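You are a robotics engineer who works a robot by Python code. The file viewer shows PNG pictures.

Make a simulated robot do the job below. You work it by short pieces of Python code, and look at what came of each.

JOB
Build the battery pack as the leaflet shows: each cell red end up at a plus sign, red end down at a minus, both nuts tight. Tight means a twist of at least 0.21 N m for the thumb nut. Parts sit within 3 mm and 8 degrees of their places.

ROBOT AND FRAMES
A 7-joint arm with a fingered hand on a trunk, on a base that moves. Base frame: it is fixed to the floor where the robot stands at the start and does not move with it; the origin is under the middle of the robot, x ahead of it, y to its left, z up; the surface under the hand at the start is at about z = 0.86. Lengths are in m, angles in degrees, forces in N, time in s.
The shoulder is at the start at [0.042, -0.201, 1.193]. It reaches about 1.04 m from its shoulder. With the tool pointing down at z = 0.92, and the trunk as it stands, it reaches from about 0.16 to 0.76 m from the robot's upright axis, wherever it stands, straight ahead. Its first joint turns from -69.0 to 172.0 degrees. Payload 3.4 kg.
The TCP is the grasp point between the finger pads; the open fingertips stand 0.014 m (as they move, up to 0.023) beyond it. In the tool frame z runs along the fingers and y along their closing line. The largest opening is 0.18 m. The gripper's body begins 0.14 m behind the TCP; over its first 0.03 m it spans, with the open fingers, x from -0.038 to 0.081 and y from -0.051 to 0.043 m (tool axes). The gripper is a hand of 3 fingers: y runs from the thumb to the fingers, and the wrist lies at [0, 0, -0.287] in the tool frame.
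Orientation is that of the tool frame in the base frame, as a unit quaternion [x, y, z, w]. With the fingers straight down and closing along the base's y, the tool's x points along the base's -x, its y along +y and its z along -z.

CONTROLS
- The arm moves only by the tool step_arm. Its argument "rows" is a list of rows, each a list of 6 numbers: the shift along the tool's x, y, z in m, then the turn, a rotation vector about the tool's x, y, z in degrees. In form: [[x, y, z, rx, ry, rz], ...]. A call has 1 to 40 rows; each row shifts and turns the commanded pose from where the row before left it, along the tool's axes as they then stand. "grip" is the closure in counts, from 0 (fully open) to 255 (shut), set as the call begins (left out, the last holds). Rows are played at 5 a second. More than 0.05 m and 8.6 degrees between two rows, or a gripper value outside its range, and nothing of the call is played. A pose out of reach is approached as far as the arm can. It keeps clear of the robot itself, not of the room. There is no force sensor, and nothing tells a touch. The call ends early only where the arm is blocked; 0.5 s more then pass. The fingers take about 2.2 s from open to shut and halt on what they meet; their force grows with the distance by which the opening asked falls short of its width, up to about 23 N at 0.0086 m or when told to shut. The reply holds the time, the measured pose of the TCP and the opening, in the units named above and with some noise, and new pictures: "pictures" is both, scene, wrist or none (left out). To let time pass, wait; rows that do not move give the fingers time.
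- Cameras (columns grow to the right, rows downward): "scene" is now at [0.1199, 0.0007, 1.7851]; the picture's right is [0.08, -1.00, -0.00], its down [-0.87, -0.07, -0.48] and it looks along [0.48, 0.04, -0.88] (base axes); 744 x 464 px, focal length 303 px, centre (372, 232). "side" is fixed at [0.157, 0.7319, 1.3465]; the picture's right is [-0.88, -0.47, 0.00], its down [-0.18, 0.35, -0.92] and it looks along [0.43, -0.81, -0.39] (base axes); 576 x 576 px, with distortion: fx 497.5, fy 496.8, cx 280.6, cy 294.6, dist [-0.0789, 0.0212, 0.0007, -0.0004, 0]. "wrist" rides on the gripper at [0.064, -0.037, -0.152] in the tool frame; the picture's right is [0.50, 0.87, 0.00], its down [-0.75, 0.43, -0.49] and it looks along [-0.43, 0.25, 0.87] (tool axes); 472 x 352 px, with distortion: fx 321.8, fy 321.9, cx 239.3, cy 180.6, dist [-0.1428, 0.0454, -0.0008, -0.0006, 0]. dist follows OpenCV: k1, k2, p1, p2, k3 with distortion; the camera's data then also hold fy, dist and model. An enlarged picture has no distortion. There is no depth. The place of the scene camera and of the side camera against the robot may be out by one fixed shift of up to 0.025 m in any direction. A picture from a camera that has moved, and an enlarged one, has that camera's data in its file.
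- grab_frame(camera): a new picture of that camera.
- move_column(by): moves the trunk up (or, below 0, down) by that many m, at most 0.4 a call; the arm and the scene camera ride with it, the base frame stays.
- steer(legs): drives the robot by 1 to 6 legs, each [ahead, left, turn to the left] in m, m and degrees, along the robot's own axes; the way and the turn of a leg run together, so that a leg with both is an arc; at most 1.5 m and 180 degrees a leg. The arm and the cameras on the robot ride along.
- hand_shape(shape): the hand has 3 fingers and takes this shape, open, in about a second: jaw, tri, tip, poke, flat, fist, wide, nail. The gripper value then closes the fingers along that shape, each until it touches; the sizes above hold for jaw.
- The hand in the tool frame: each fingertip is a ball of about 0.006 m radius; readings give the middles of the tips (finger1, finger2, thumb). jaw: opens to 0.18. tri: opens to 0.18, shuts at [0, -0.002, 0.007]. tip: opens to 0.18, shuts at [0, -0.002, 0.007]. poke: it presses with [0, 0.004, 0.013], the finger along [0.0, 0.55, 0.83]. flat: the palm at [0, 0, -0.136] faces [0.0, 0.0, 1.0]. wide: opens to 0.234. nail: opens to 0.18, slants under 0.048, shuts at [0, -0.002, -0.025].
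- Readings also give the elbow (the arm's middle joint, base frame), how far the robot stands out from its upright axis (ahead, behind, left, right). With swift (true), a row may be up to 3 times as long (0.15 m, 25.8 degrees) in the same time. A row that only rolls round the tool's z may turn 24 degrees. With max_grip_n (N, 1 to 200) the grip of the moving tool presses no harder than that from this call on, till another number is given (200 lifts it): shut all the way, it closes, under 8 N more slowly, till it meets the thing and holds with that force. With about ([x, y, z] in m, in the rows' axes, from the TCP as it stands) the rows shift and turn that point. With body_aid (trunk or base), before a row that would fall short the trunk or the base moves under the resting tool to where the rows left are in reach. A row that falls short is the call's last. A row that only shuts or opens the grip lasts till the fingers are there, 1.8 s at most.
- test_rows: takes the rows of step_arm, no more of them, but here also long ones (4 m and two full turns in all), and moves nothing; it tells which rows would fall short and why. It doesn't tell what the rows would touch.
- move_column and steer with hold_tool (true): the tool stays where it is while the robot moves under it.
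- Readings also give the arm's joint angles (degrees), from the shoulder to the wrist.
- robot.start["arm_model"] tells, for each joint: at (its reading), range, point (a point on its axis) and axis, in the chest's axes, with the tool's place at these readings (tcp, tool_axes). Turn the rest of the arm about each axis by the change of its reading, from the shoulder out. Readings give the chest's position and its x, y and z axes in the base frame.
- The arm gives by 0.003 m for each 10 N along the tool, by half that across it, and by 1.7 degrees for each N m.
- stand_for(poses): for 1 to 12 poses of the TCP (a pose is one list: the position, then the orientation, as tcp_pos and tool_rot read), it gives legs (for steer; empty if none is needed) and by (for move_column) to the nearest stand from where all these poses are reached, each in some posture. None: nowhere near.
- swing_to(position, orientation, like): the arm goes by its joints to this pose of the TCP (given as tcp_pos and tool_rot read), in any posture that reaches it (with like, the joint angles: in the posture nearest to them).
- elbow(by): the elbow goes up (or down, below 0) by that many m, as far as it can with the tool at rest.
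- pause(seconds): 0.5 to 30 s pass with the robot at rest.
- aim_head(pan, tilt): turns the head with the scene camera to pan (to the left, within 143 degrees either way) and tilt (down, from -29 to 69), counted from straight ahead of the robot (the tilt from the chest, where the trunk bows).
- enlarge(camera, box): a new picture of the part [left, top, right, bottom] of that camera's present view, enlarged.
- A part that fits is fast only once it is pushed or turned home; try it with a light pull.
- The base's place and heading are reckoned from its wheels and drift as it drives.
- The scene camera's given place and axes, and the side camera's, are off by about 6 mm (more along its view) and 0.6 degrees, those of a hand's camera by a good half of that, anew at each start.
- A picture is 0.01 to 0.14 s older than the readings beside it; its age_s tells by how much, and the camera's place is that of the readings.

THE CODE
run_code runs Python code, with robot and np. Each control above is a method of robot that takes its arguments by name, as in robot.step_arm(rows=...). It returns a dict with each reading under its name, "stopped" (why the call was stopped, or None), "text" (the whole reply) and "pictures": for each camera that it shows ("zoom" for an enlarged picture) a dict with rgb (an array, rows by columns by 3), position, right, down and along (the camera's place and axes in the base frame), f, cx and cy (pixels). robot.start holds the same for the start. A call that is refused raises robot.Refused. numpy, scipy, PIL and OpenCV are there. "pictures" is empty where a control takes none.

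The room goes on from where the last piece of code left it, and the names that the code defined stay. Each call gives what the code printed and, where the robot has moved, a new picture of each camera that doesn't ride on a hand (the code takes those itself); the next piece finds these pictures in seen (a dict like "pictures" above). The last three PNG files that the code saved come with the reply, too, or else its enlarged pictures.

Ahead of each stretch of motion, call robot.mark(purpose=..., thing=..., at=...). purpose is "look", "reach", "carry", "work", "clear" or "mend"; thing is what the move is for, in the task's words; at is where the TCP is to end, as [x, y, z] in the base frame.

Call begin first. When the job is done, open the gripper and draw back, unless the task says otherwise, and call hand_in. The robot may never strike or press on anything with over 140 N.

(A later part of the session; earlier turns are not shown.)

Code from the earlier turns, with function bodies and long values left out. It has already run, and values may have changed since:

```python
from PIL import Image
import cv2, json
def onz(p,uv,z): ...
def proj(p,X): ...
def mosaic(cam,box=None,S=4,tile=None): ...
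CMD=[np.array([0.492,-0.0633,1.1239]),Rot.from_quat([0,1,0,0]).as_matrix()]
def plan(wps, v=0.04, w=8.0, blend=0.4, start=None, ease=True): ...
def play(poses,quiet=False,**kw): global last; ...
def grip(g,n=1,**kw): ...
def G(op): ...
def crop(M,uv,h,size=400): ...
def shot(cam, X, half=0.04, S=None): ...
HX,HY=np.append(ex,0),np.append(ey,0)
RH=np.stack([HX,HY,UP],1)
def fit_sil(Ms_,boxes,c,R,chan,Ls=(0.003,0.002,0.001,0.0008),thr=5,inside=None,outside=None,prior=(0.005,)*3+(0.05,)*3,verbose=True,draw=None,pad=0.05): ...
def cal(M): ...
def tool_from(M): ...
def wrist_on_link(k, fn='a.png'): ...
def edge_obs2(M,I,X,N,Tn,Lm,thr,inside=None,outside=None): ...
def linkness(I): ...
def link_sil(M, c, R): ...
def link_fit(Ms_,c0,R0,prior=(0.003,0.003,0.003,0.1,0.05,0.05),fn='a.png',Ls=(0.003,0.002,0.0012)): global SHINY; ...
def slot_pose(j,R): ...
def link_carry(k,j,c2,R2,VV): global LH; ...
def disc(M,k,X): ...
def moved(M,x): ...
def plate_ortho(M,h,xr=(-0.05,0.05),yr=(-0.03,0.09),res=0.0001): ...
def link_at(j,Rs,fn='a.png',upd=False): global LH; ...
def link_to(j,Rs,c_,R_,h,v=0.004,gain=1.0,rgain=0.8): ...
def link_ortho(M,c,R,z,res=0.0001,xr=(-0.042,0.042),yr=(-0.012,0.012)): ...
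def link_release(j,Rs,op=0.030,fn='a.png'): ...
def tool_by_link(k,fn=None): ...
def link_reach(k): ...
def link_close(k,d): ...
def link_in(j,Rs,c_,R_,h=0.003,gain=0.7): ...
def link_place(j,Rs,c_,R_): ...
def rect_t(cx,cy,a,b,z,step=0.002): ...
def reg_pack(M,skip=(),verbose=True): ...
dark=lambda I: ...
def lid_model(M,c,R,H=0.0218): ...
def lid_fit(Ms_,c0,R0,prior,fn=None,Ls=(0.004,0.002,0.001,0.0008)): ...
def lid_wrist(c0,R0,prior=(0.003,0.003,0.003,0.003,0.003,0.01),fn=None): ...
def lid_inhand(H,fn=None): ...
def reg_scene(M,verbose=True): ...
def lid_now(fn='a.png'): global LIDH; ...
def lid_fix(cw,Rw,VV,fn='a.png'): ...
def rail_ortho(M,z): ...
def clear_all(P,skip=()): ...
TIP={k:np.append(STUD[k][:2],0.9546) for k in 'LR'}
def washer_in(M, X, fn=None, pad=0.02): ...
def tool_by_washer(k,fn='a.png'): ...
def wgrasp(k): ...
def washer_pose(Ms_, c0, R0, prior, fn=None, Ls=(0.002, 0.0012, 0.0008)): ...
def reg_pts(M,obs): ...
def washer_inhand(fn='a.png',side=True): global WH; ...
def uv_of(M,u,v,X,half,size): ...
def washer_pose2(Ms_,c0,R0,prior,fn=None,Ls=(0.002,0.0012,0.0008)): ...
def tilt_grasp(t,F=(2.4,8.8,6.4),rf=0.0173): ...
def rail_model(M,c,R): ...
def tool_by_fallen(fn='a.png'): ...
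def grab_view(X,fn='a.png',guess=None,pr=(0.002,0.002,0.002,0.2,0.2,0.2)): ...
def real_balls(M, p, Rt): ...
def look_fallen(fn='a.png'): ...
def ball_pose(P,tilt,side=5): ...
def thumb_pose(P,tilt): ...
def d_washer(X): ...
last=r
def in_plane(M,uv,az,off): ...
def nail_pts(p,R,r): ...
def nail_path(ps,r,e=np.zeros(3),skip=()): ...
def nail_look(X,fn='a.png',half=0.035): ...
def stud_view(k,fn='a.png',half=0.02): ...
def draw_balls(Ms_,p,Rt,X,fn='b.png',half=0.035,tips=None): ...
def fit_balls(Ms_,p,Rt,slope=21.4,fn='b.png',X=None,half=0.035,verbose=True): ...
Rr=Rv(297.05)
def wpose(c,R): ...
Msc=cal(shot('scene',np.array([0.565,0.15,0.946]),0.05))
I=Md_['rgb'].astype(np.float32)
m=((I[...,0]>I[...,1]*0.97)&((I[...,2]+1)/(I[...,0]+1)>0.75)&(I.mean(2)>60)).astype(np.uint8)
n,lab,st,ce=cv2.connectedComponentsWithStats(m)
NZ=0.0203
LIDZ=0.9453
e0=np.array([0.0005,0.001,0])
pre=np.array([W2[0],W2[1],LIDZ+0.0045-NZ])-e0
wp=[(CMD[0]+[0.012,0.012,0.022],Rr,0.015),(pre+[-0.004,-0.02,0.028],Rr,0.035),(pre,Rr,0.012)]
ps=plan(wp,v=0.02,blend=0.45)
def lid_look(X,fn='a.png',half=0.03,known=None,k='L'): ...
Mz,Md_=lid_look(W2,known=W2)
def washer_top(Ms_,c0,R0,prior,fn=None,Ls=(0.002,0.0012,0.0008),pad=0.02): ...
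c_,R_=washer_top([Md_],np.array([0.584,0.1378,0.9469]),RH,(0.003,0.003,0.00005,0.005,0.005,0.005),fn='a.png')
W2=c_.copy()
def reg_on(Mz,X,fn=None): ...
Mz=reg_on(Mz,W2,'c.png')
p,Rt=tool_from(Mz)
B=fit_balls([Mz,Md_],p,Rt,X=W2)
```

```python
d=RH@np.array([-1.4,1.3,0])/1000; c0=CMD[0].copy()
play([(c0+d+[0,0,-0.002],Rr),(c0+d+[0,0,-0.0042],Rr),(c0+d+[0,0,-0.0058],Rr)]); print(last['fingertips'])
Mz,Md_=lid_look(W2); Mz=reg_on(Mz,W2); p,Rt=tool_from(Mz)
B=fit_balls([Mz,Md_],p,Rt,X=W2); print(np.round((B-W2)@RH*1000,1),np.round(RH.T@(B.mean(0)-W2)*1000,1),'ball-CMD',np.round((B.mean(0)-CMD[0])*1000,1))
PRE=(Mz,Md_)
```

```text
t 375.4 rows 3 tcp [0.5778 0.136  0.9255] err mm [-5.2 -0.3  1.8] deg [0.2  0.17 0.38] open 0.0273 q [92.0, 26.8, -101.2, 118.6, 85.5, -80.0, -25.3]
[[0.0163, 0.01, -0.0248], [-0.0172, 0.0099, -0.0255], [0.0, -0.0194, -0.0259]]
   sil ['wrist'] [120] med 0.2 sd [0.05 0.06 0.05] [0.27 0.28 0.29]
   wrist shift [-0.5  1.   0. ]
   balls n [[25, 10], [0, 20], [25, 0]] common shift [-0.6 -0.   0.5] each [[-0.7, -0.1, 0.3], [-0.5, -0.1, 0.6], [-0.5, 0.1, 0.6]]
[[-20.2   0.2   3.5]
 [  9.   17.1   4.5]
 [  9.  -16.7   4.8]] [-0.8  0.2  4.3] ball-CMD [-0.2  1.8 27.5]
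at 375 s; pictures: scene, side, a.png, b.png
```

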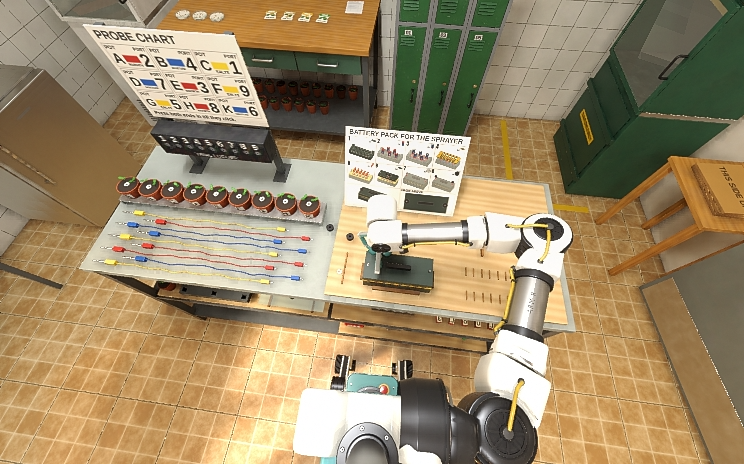

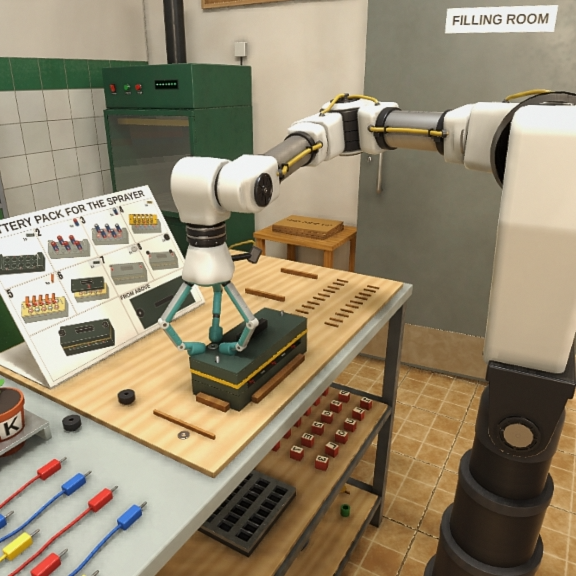

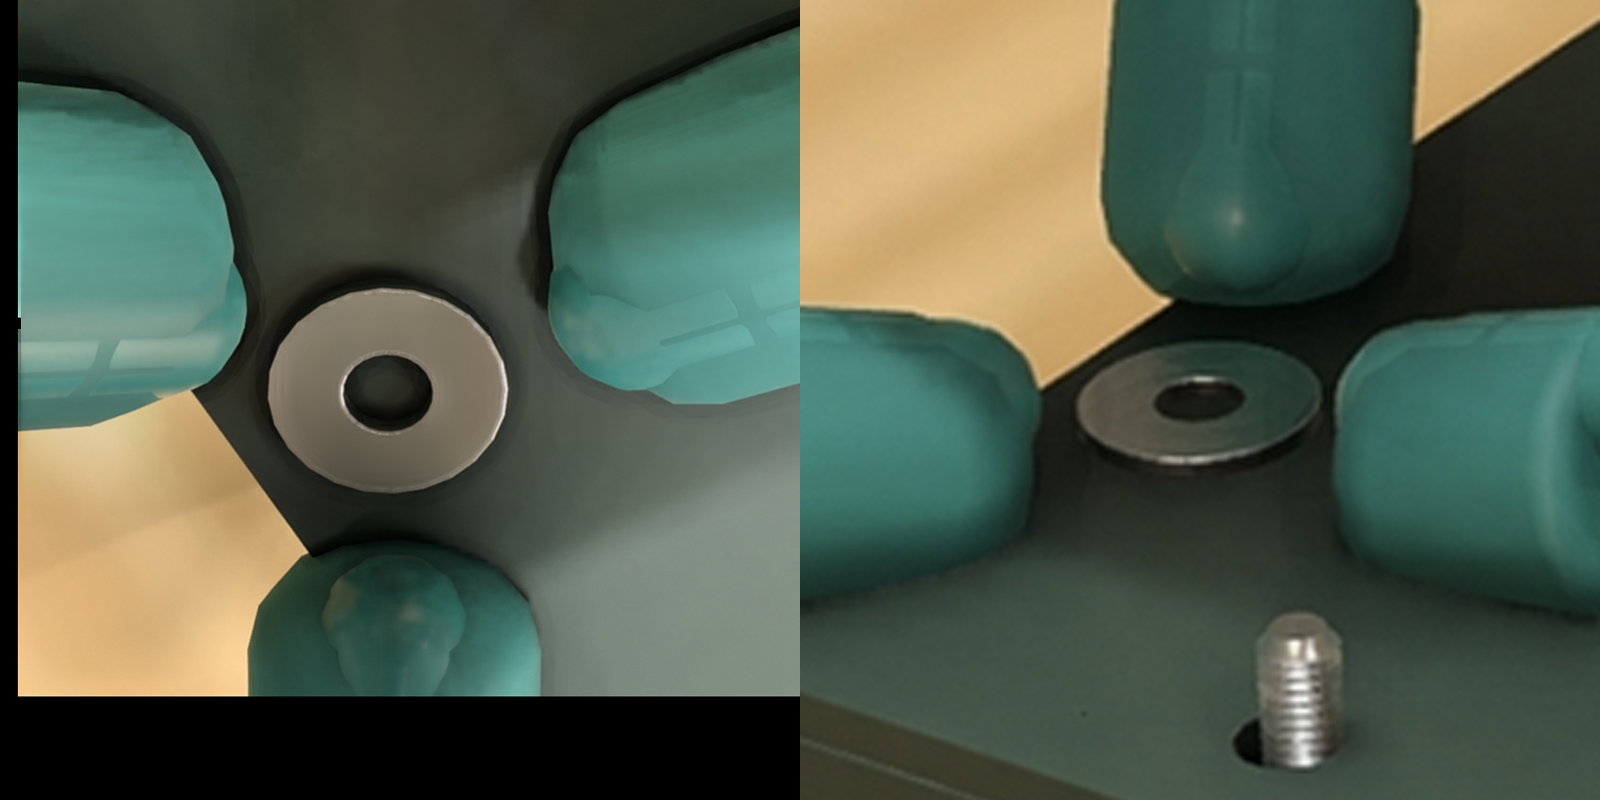

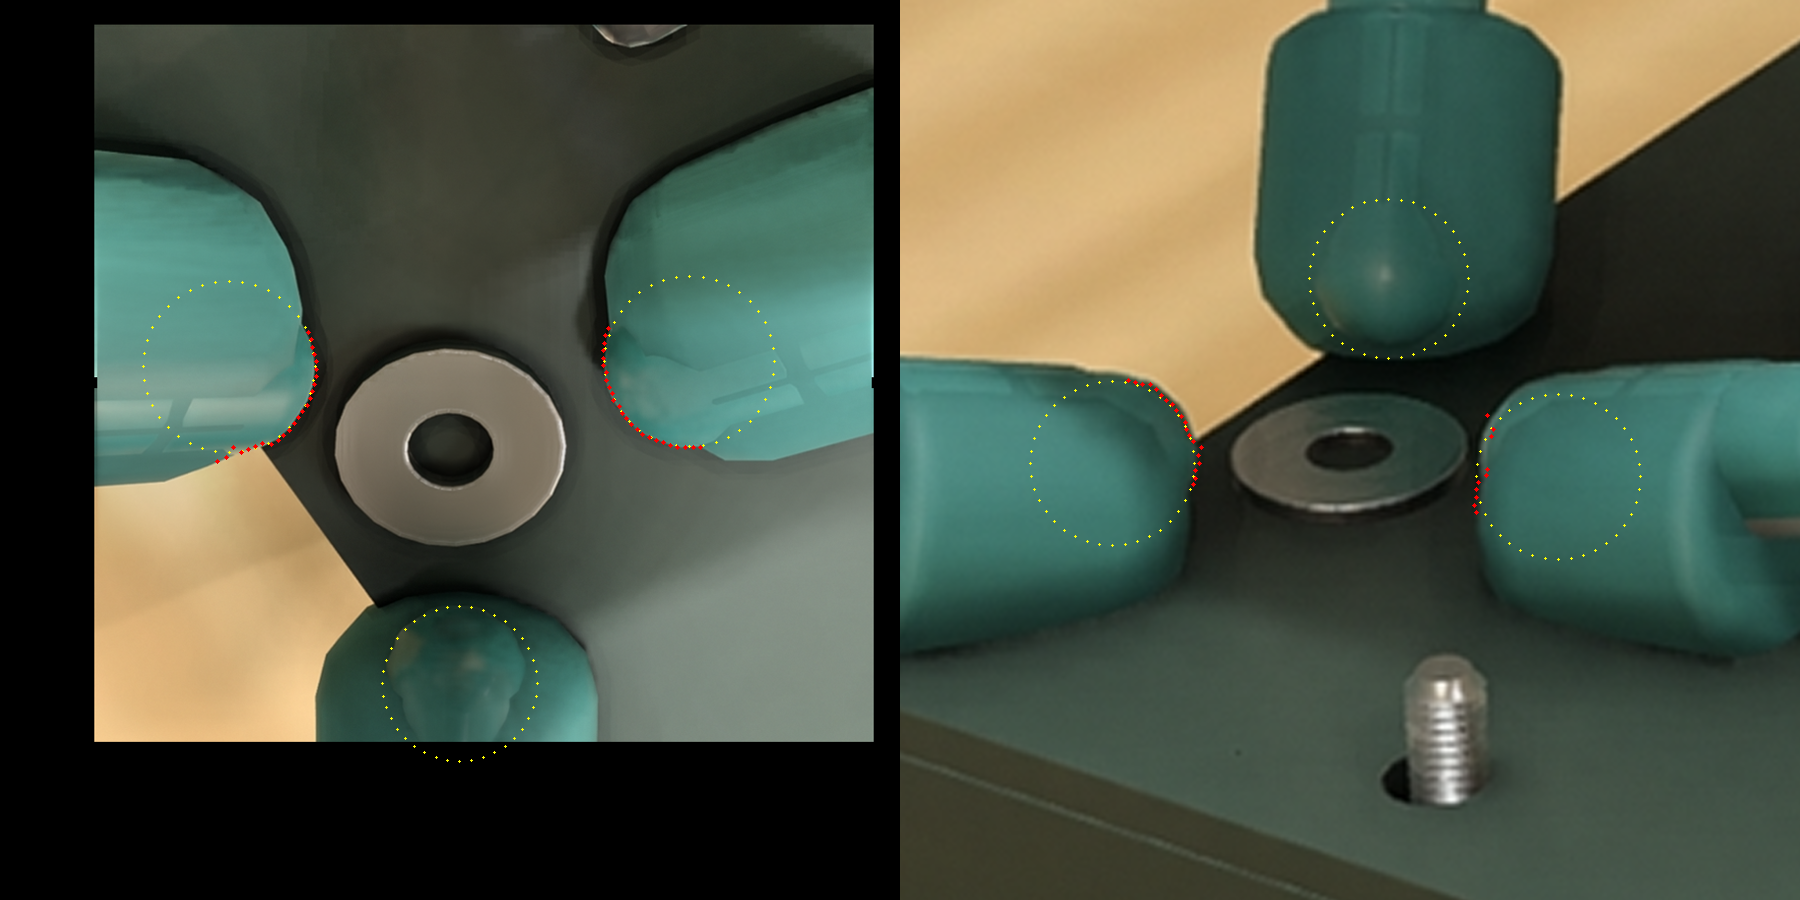

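```python
play([(CMD[0]+[0.0003,0,-0.0015],Rr)]); 
grip(255,max_grip_n=5); print(last['fingertips'])
Mz,Md_=lid_look(W2,half=0.018); POST=(Mz,Md_)
Image.fromarray(np.hstack([crop(M,proj(M,W2)[0],0.018*M['f']/np.linalg.norm(W2-M['position']),800)[0] for M in PRE])).save('b.png')
```

```text
t 375.8 rows 1 tcp [0.578  0.1358 0.9255] err mm [-5.3 -0.5  3.3] deg [0.22 0.05 0.38] open 0.0269 q [92.0, 26.8, -101.3, 118.5, 85.5, -80.0, -25.4]
t 376.8 rows 1 tcp [0.5802 0.1366 0.9251] err mm [-3.1  0.3  2.9] deg [0.22 0.05 0.38] open 0.0087 q [92.0, 26.8, -101.2, 118.5, 85.5, -80.0, -25.5]
[[0.0107, 0.0069, -0.0246], [-0.0122, 0.0071, -0.0235], [-0.0001, -0.0091, -0.0247]]
at 377 s; pictures: scene, side, a.png, b.png
```

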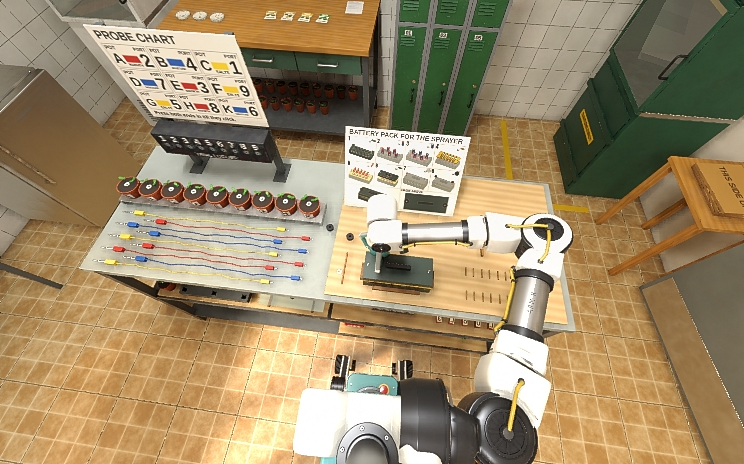

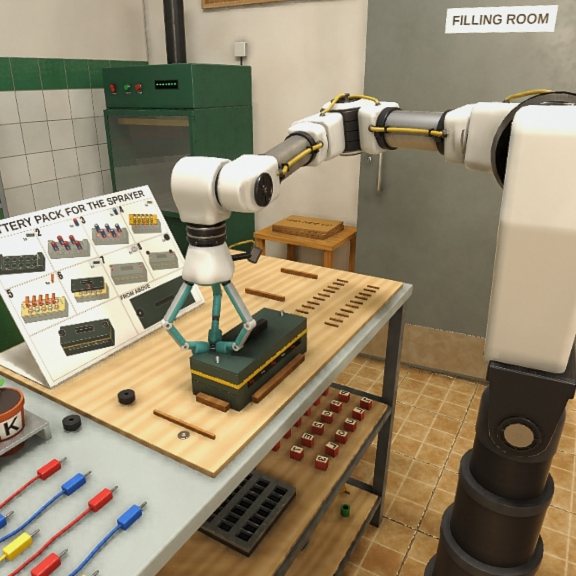

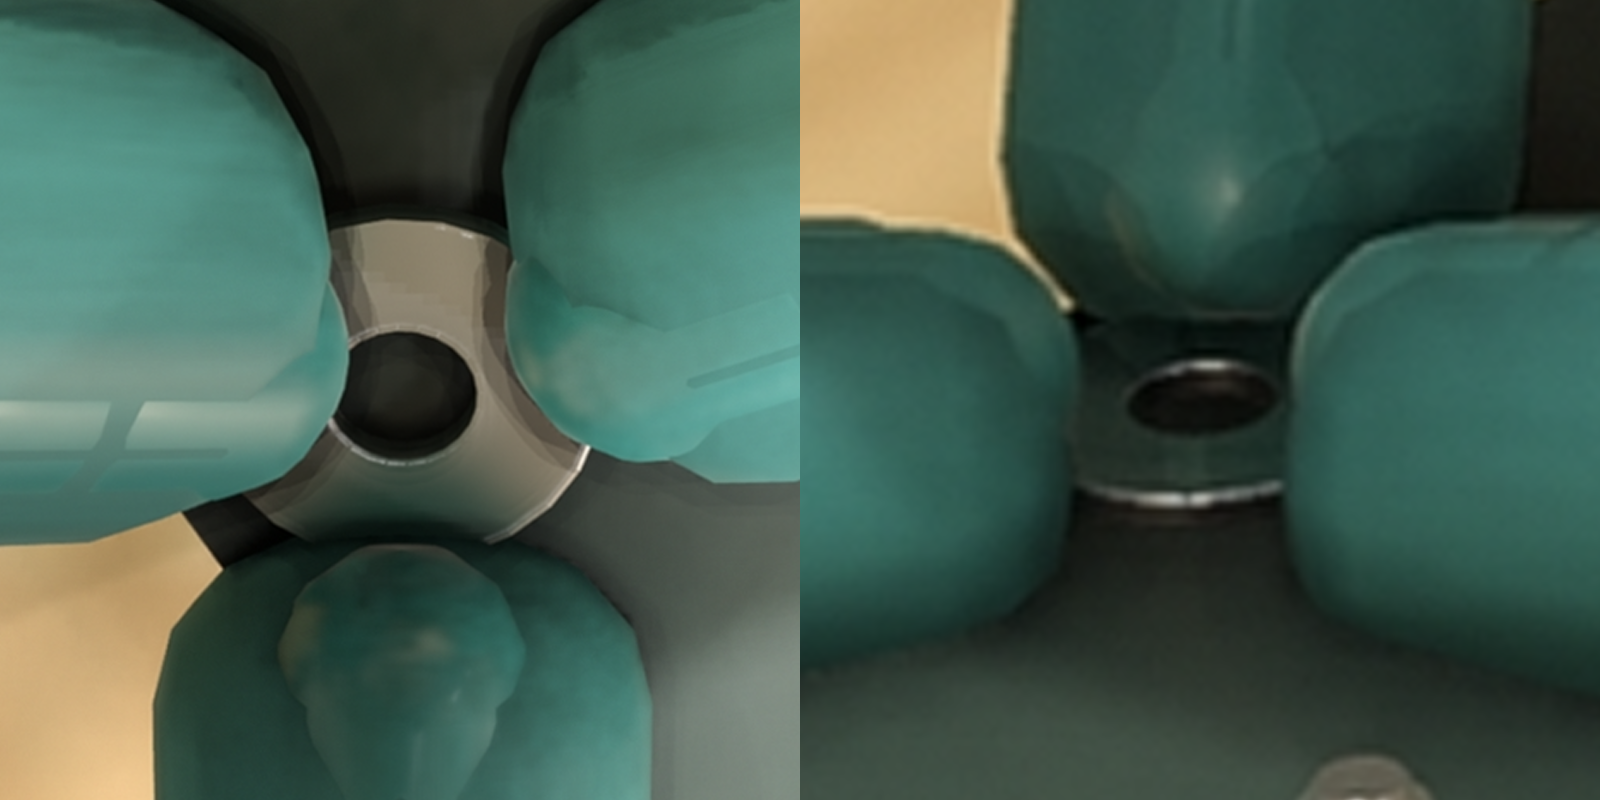

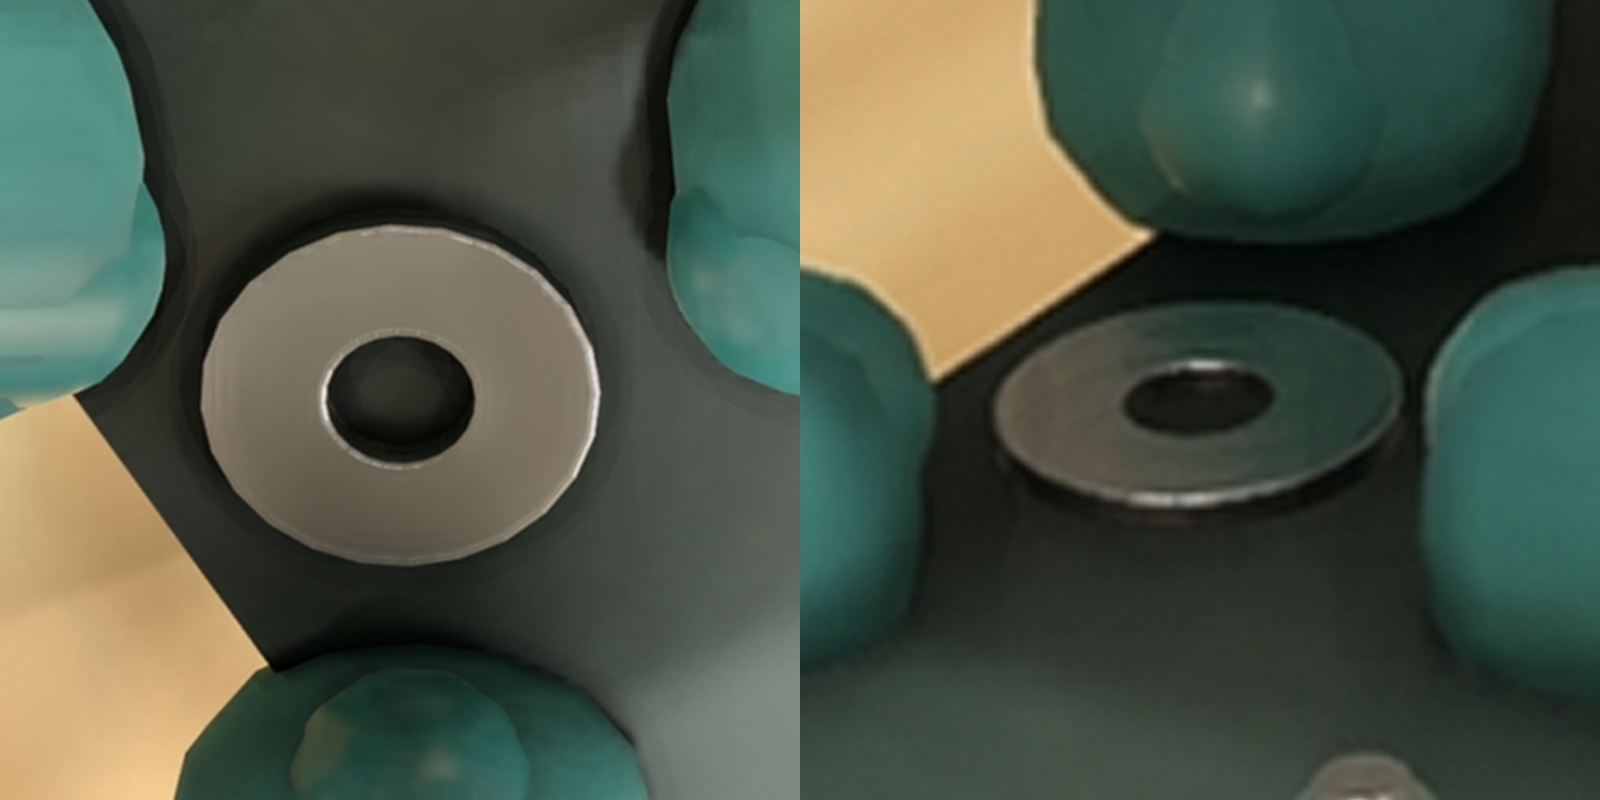

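```python
grip(G(0.0125)); print(last['fingertips'])
Mz1,Md1=lid_look(W2,half=0.018,fn='b.png')
robot.mark(purpose='mend',thing='washer',at=[float(x) for x in np.round(CMD[0]+[0,0,0.005],4)])
play([(CMD[0]+[0,0,0.0025],Rr),(CMD[0]+[0,0,0.005],Rr)]); print(last['fingertips'])
Mz,Md_=lid_look(W2,half=0.018)
```

```text
t 377.6 rows 1 tcp [0.5811 0.1361 0.9257] err mm [-2.2 -0.2  3.5] deg [0.42 0.22 0.36] open 0.0118 q [92.0, 26.8, -101.2, 118.5, 85.5, -79.9, -25.5]
[[0.0121, 0.0071, -0.0243], [-0.0128, 0.0077, -0.0241], [-0.0007, -0.0094, -0.0262]]
t 378.6 rows 2 tcp [0.5797 0.1376 0.9271] err mm [-3.6  1.3 -0.1] deg [0.28 0.3  0.36] open 0.0138 q [92.2, 26.8, -101.0, 118.6, 85.9, -80.2, -25.5]
[[0.0125, 0.0078, -0.024], [-0.0128, 0.0077, -0.0241], [-0.0003, -0.0134, -0.0238]]
at 379 s; pictures: scene, side, b.png, a.png
```

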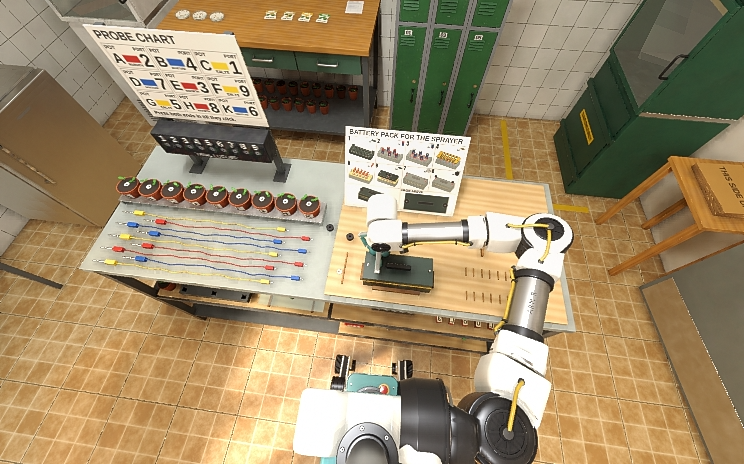

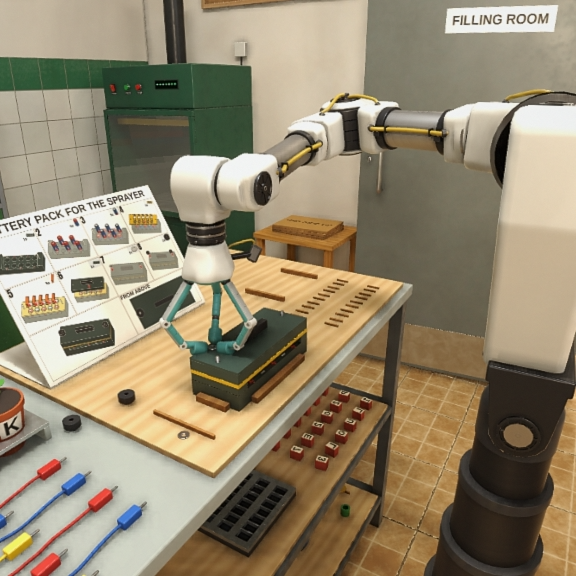

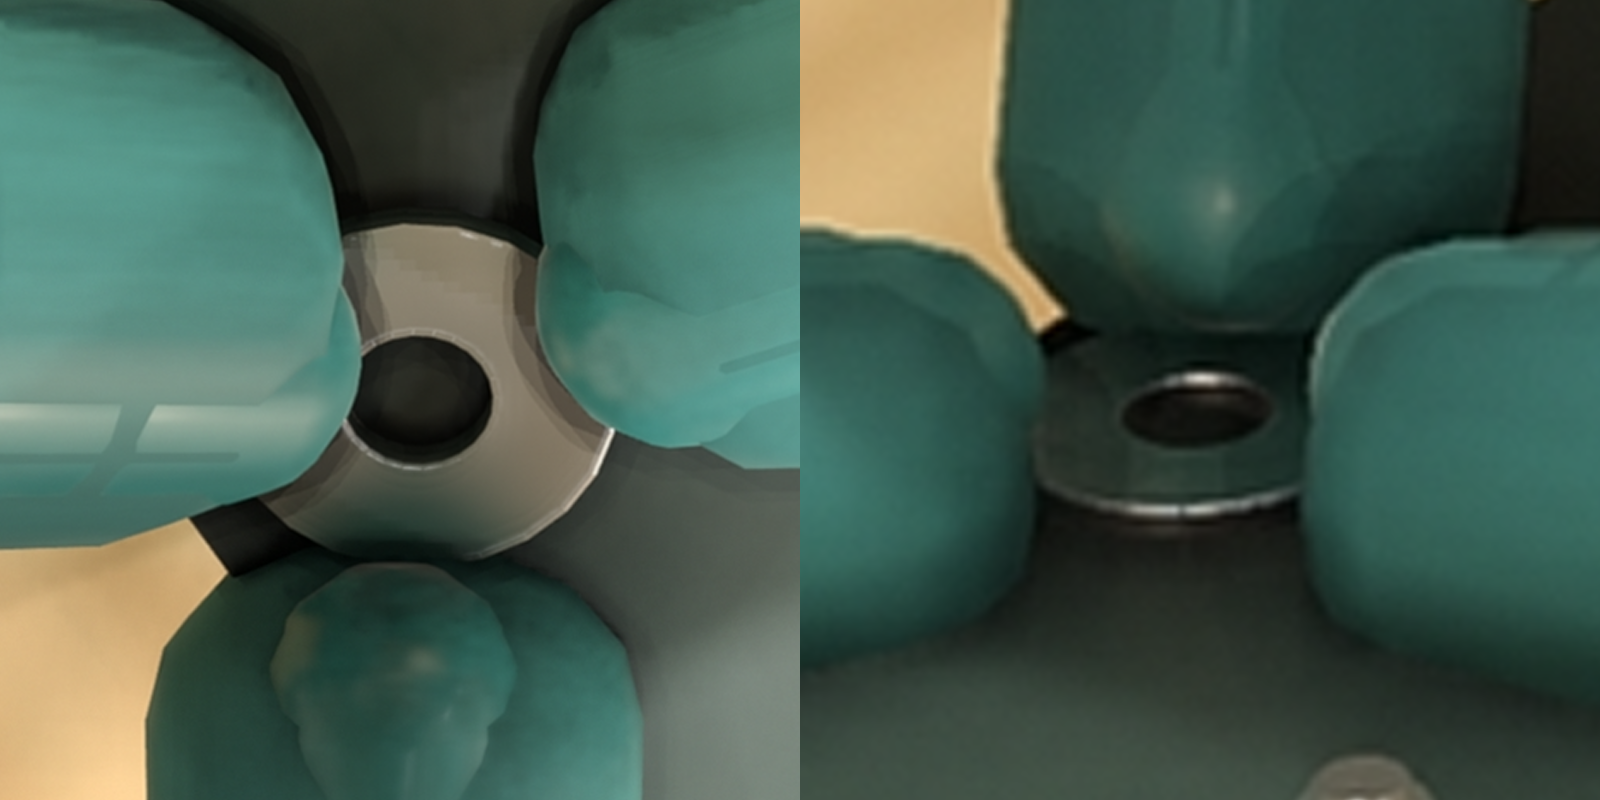

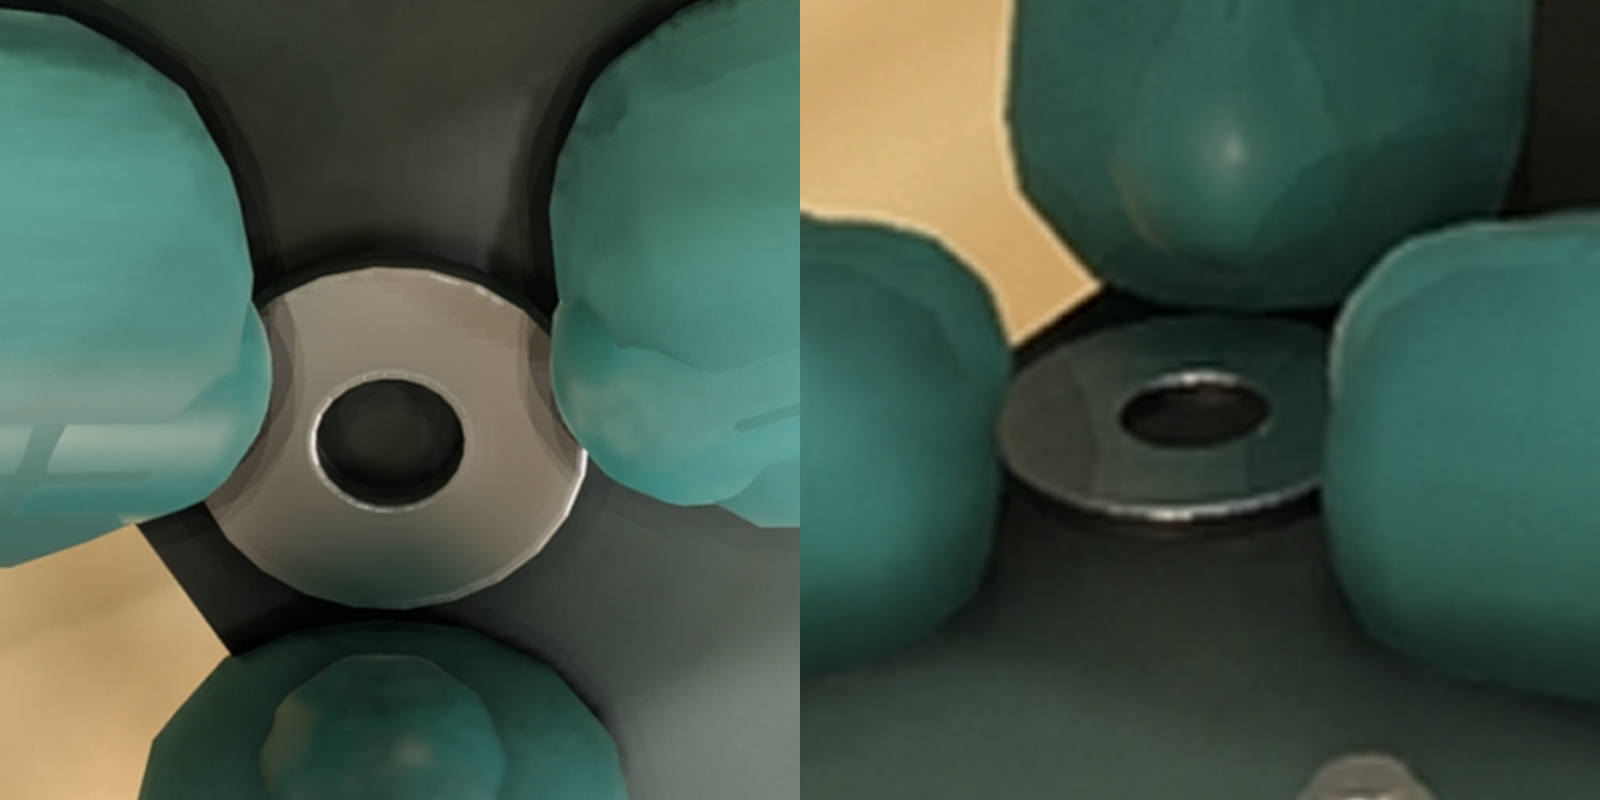

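```python
W2=W2+[-0.0004,0.0008,0]
play([(CMD[0]+[0,0,-0.0025],Rr),(CMD[0]+[0,0,-0.0046],Rr)])
grip(G(0.009),max_grip_n=5); print(last['fingertips'])
Mz1,Md1=lid_look(W2,half=0.018,fn='b.png')
play([(CMD[0]+[0,0,0.003],Rr),(CMD[0]+[0,0,0.006],Rr)]); print(last['fingertips'])
Mz,Md_=lid_look(W2,half=0.018)
```

```text
t 379.6 rows 2 tcp [0.5808 0.1379 0.9251] err mm [-2.5  1.6  2.5] deg [0.42 0.22 0.36] open 0.0131 q [91.9, 26.8, -101.1, 118.5, 85.4, -80.1, -25.4]
t 380.4 rows 1 tcp [0.5805 0.1375 0.9247] err mm [-2.8  1.2  2.1] deg [0.28 0.3  0.36] open 0.0086 q [91.8, 26.8, -101.2, 118.4, 85.3, -80.0, -25.5]
[[0.007, 0.004, -0.0274], [-0.0065, 0.003, -0.0284], [-0.0001, -0.0084, -0.0264]]
t 381.4 rows 2 tcp [0.5812 0.1371 0.9293] err mm [-2.1  0.8  0.7] deg [0.28 0.3  0.36] open 0.009 q [93.0, 26.7, -101.6, 118.5, 86.4, -79.6, -25.5]
[[0.0095, 0.0055, -0.0254], [-0.0092, 0.0055, -0.025], [-0.0001, -0.0113, -0.0252]]
at 381 s; pictures: scene, side, b.png, a.png
```

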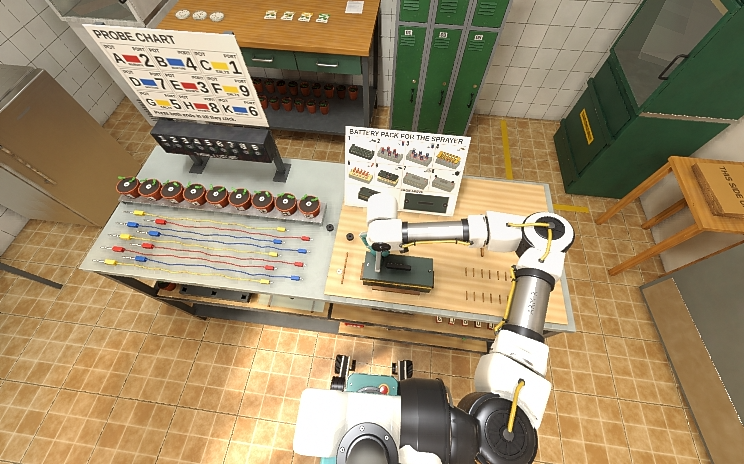

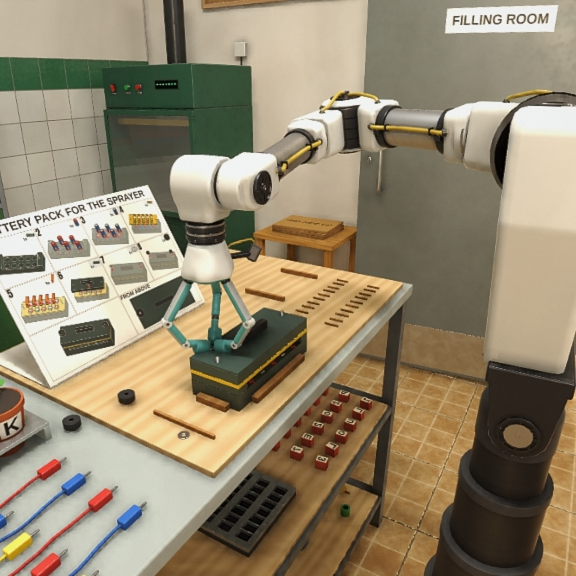

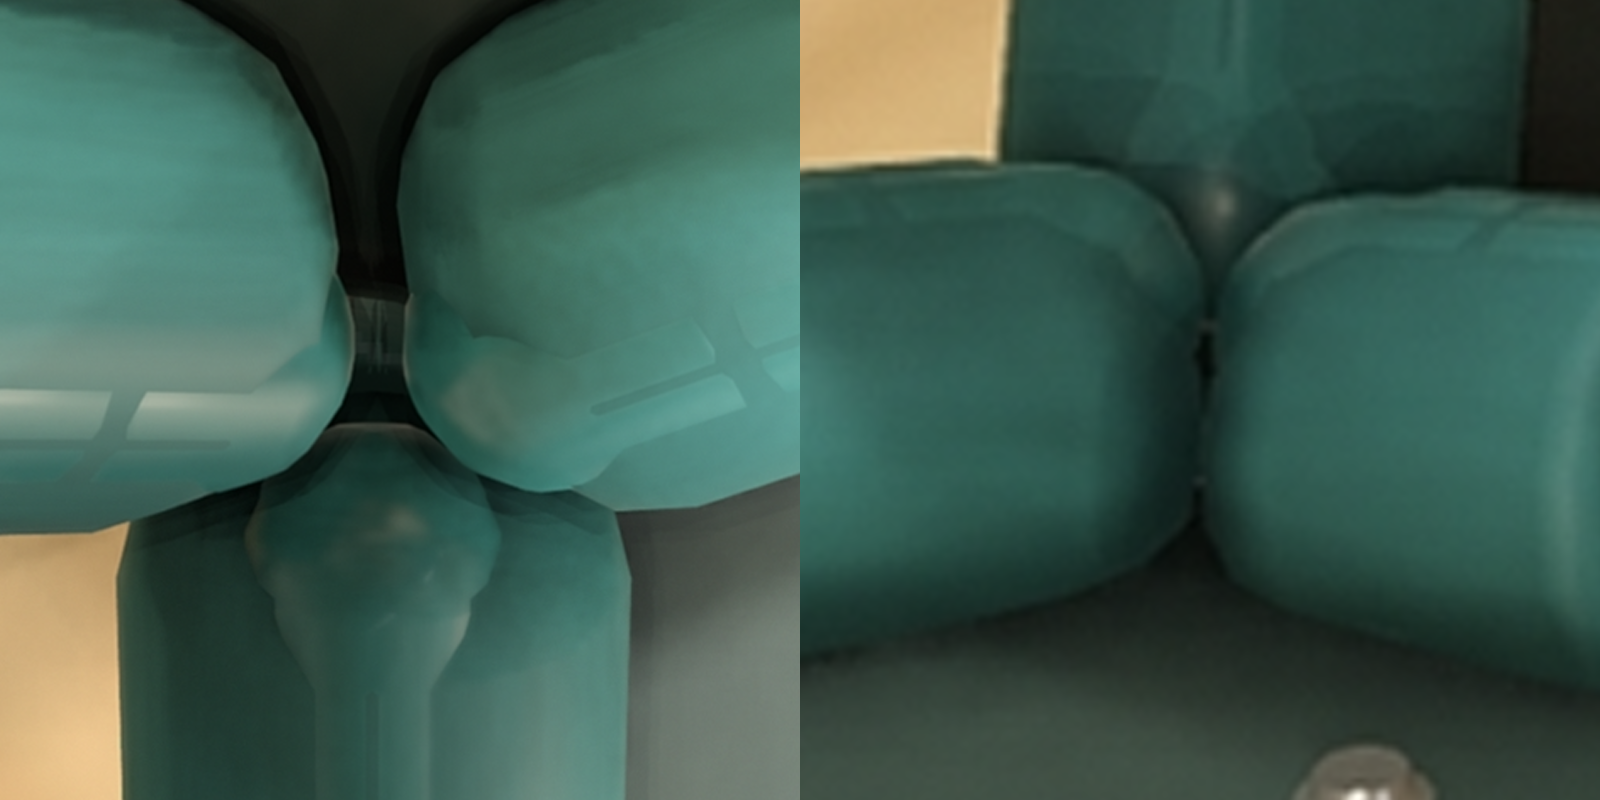

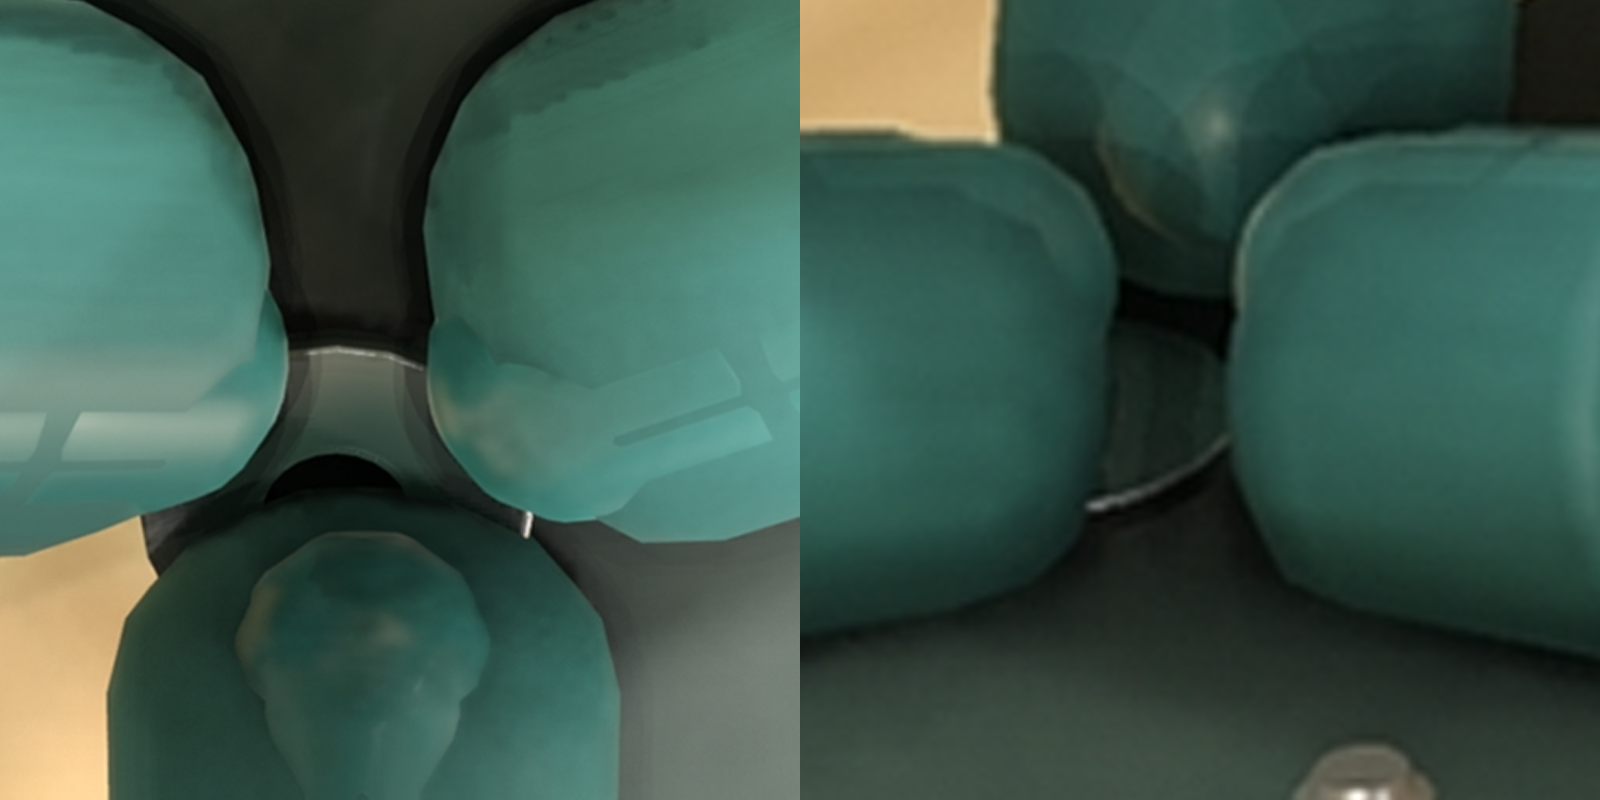

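```python
play([(CMD[0]+[0.001,0.001,0.0015],Rr),(CMD[0]+[0.002,0.002,0.002],Rr)],grip=G(0.0265),max_grip_n=200); print(last['fingertips'])
X=W2+[0.004,0.003,0]
Mz,Md_=lid_look(X,half=0.03)
c_,R_=washer_top([Md_],X,RH,(0.003,0.003,0.00005,0.005,0.005,0.005),fn='c.png',Ls=(0.003,0.002,0.0012,0.0008)); print(c_,np.round(RH.T@(c_-TIP['L'])*1000,1))
```

```text
t 382.1 rows 2 tcp [0.5832 0.1404 0.9318] err mm [-2.1  2.1  1.2] deg [0.28 0.3  0.36] open 0.0267 q [93.2, 26.3, -101.3, 117.9, 86.8, -79.8, -25.8]
[[0.0165, 0.0094, -0.0247], [-0.0173, 0.0105, -0.0251], [0.0001, -0.0194, -0.0246]]
   sil ['side'] [119] med 0.23 sd [0.09 0.11 0.05] [0.26 0.26 0.29]
[0.5887 0.1431 0.9469] [ 39.8 -27.9  -7.7]
at 382 s; pictures: scene, side, a.png, c.png
```

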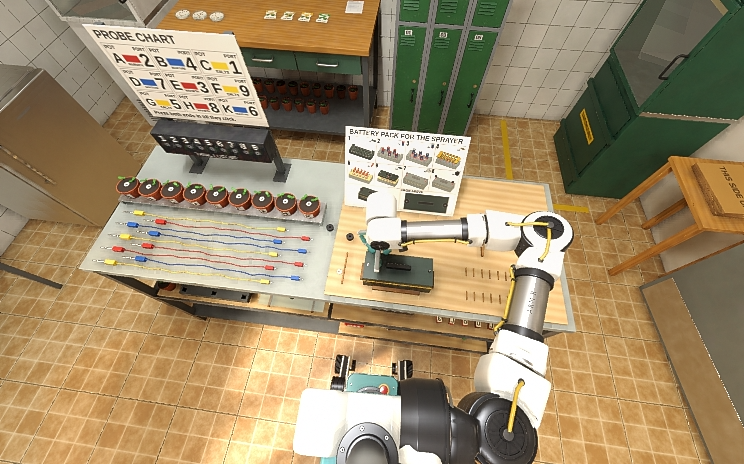

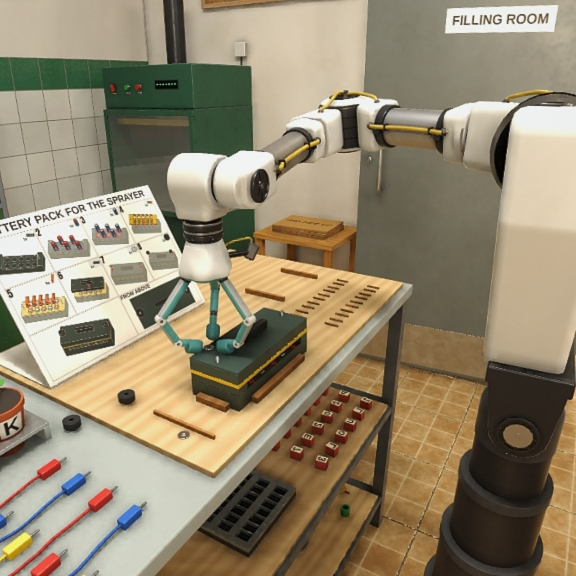

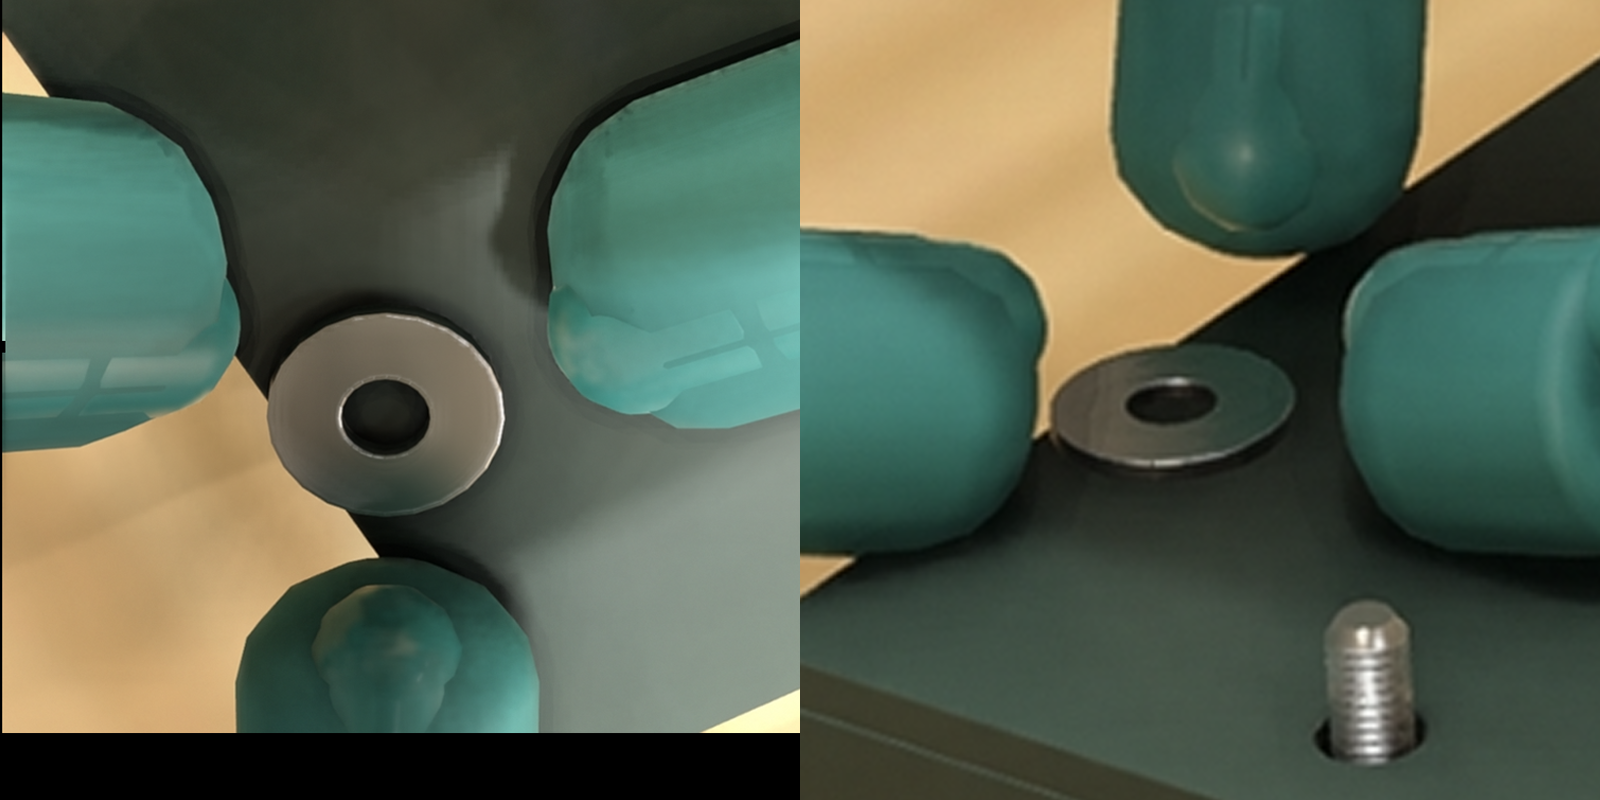

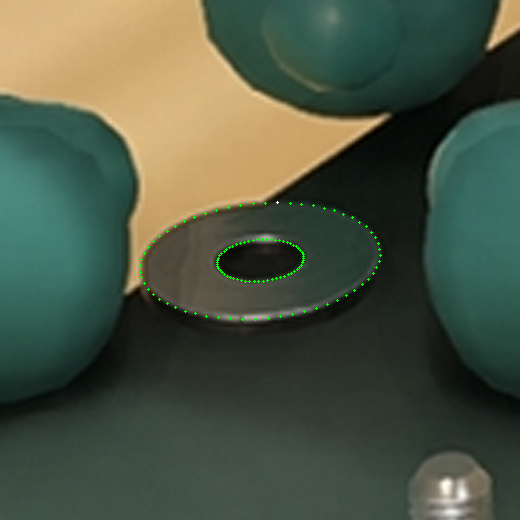

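```python
W2=c_.copy(); BO=np.array([0.0002,0.0016,0.0275])
f1=-HX*0.0192
def at(P,h): # ball centroid over P (xy), ball middles h over the lid
    return np.array([P[0],P[1],LIDZ+h])-BO
Wt=TIP['L']+RH@[0.022,-0.024,0]
wp=[(at(W2-f1,0.012),Rr,0.010),(at(W2-f1,0.0063),Rr,0.003),(at(Wt-f1,0.0063),Rr,0.005),(at(Wt-f1,0.012),Rr,0.004),(at(Wt,0.012),Rr,0.010)]
ps=plan(wp,v=0.005,blend=0.2); print(len(ps),nail_path(ps,0.0195,BO-[0,0,0.0247]))
print([np.round(RH.T@(q+BO+f1-TIP['L'])*1000+[0,0,9.3],1).tolist() for q,R in ps])
robot.mark(purpose='mend',thing='washer',at=[float(x) for x in np.round(ps[-1][0],4)])
play(ps); print(last['fingertips'])
Wt[2]=W2[2]; Mz,Md_=lid_look(Wt,half=0.03)
```

```text
12 {'pack': -0.5, 'stud': 14.8}
[[22.5, -30.5, 12.6], [32.3, -29.1, 12.3], [39.6, -27.9, 11.3], [39.8, -27.9, 8.4], [37.8, -27.5, 6.4], [33.0, -26.4, 6.3], [28.2, -25.4, 6.3], [23.5, -24.3, 6.4], [22.0, -24.0, 9.6], [17.6, -24.0, 12.0], [7.7, -24.0, 12.0], [2.8, -24.0, 12.0]]
t 385.1 rows 12 tcp [0.5676 0.1463 0.9285] err mm [-3.3 -0.  -1.3] deg [0.28 0.3  0.36] open 0.0268 q [92.4, 25.9, -101.0, 120.2, 85.8, -80.3, -23.0]
[[0.0167, 0.0094, -0.0249], [-0.0173, 0.0105, -0.0251], [0.0001, -0.0194, -0.0246]]
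at 385 s; pictures: scene, side, a.png
```

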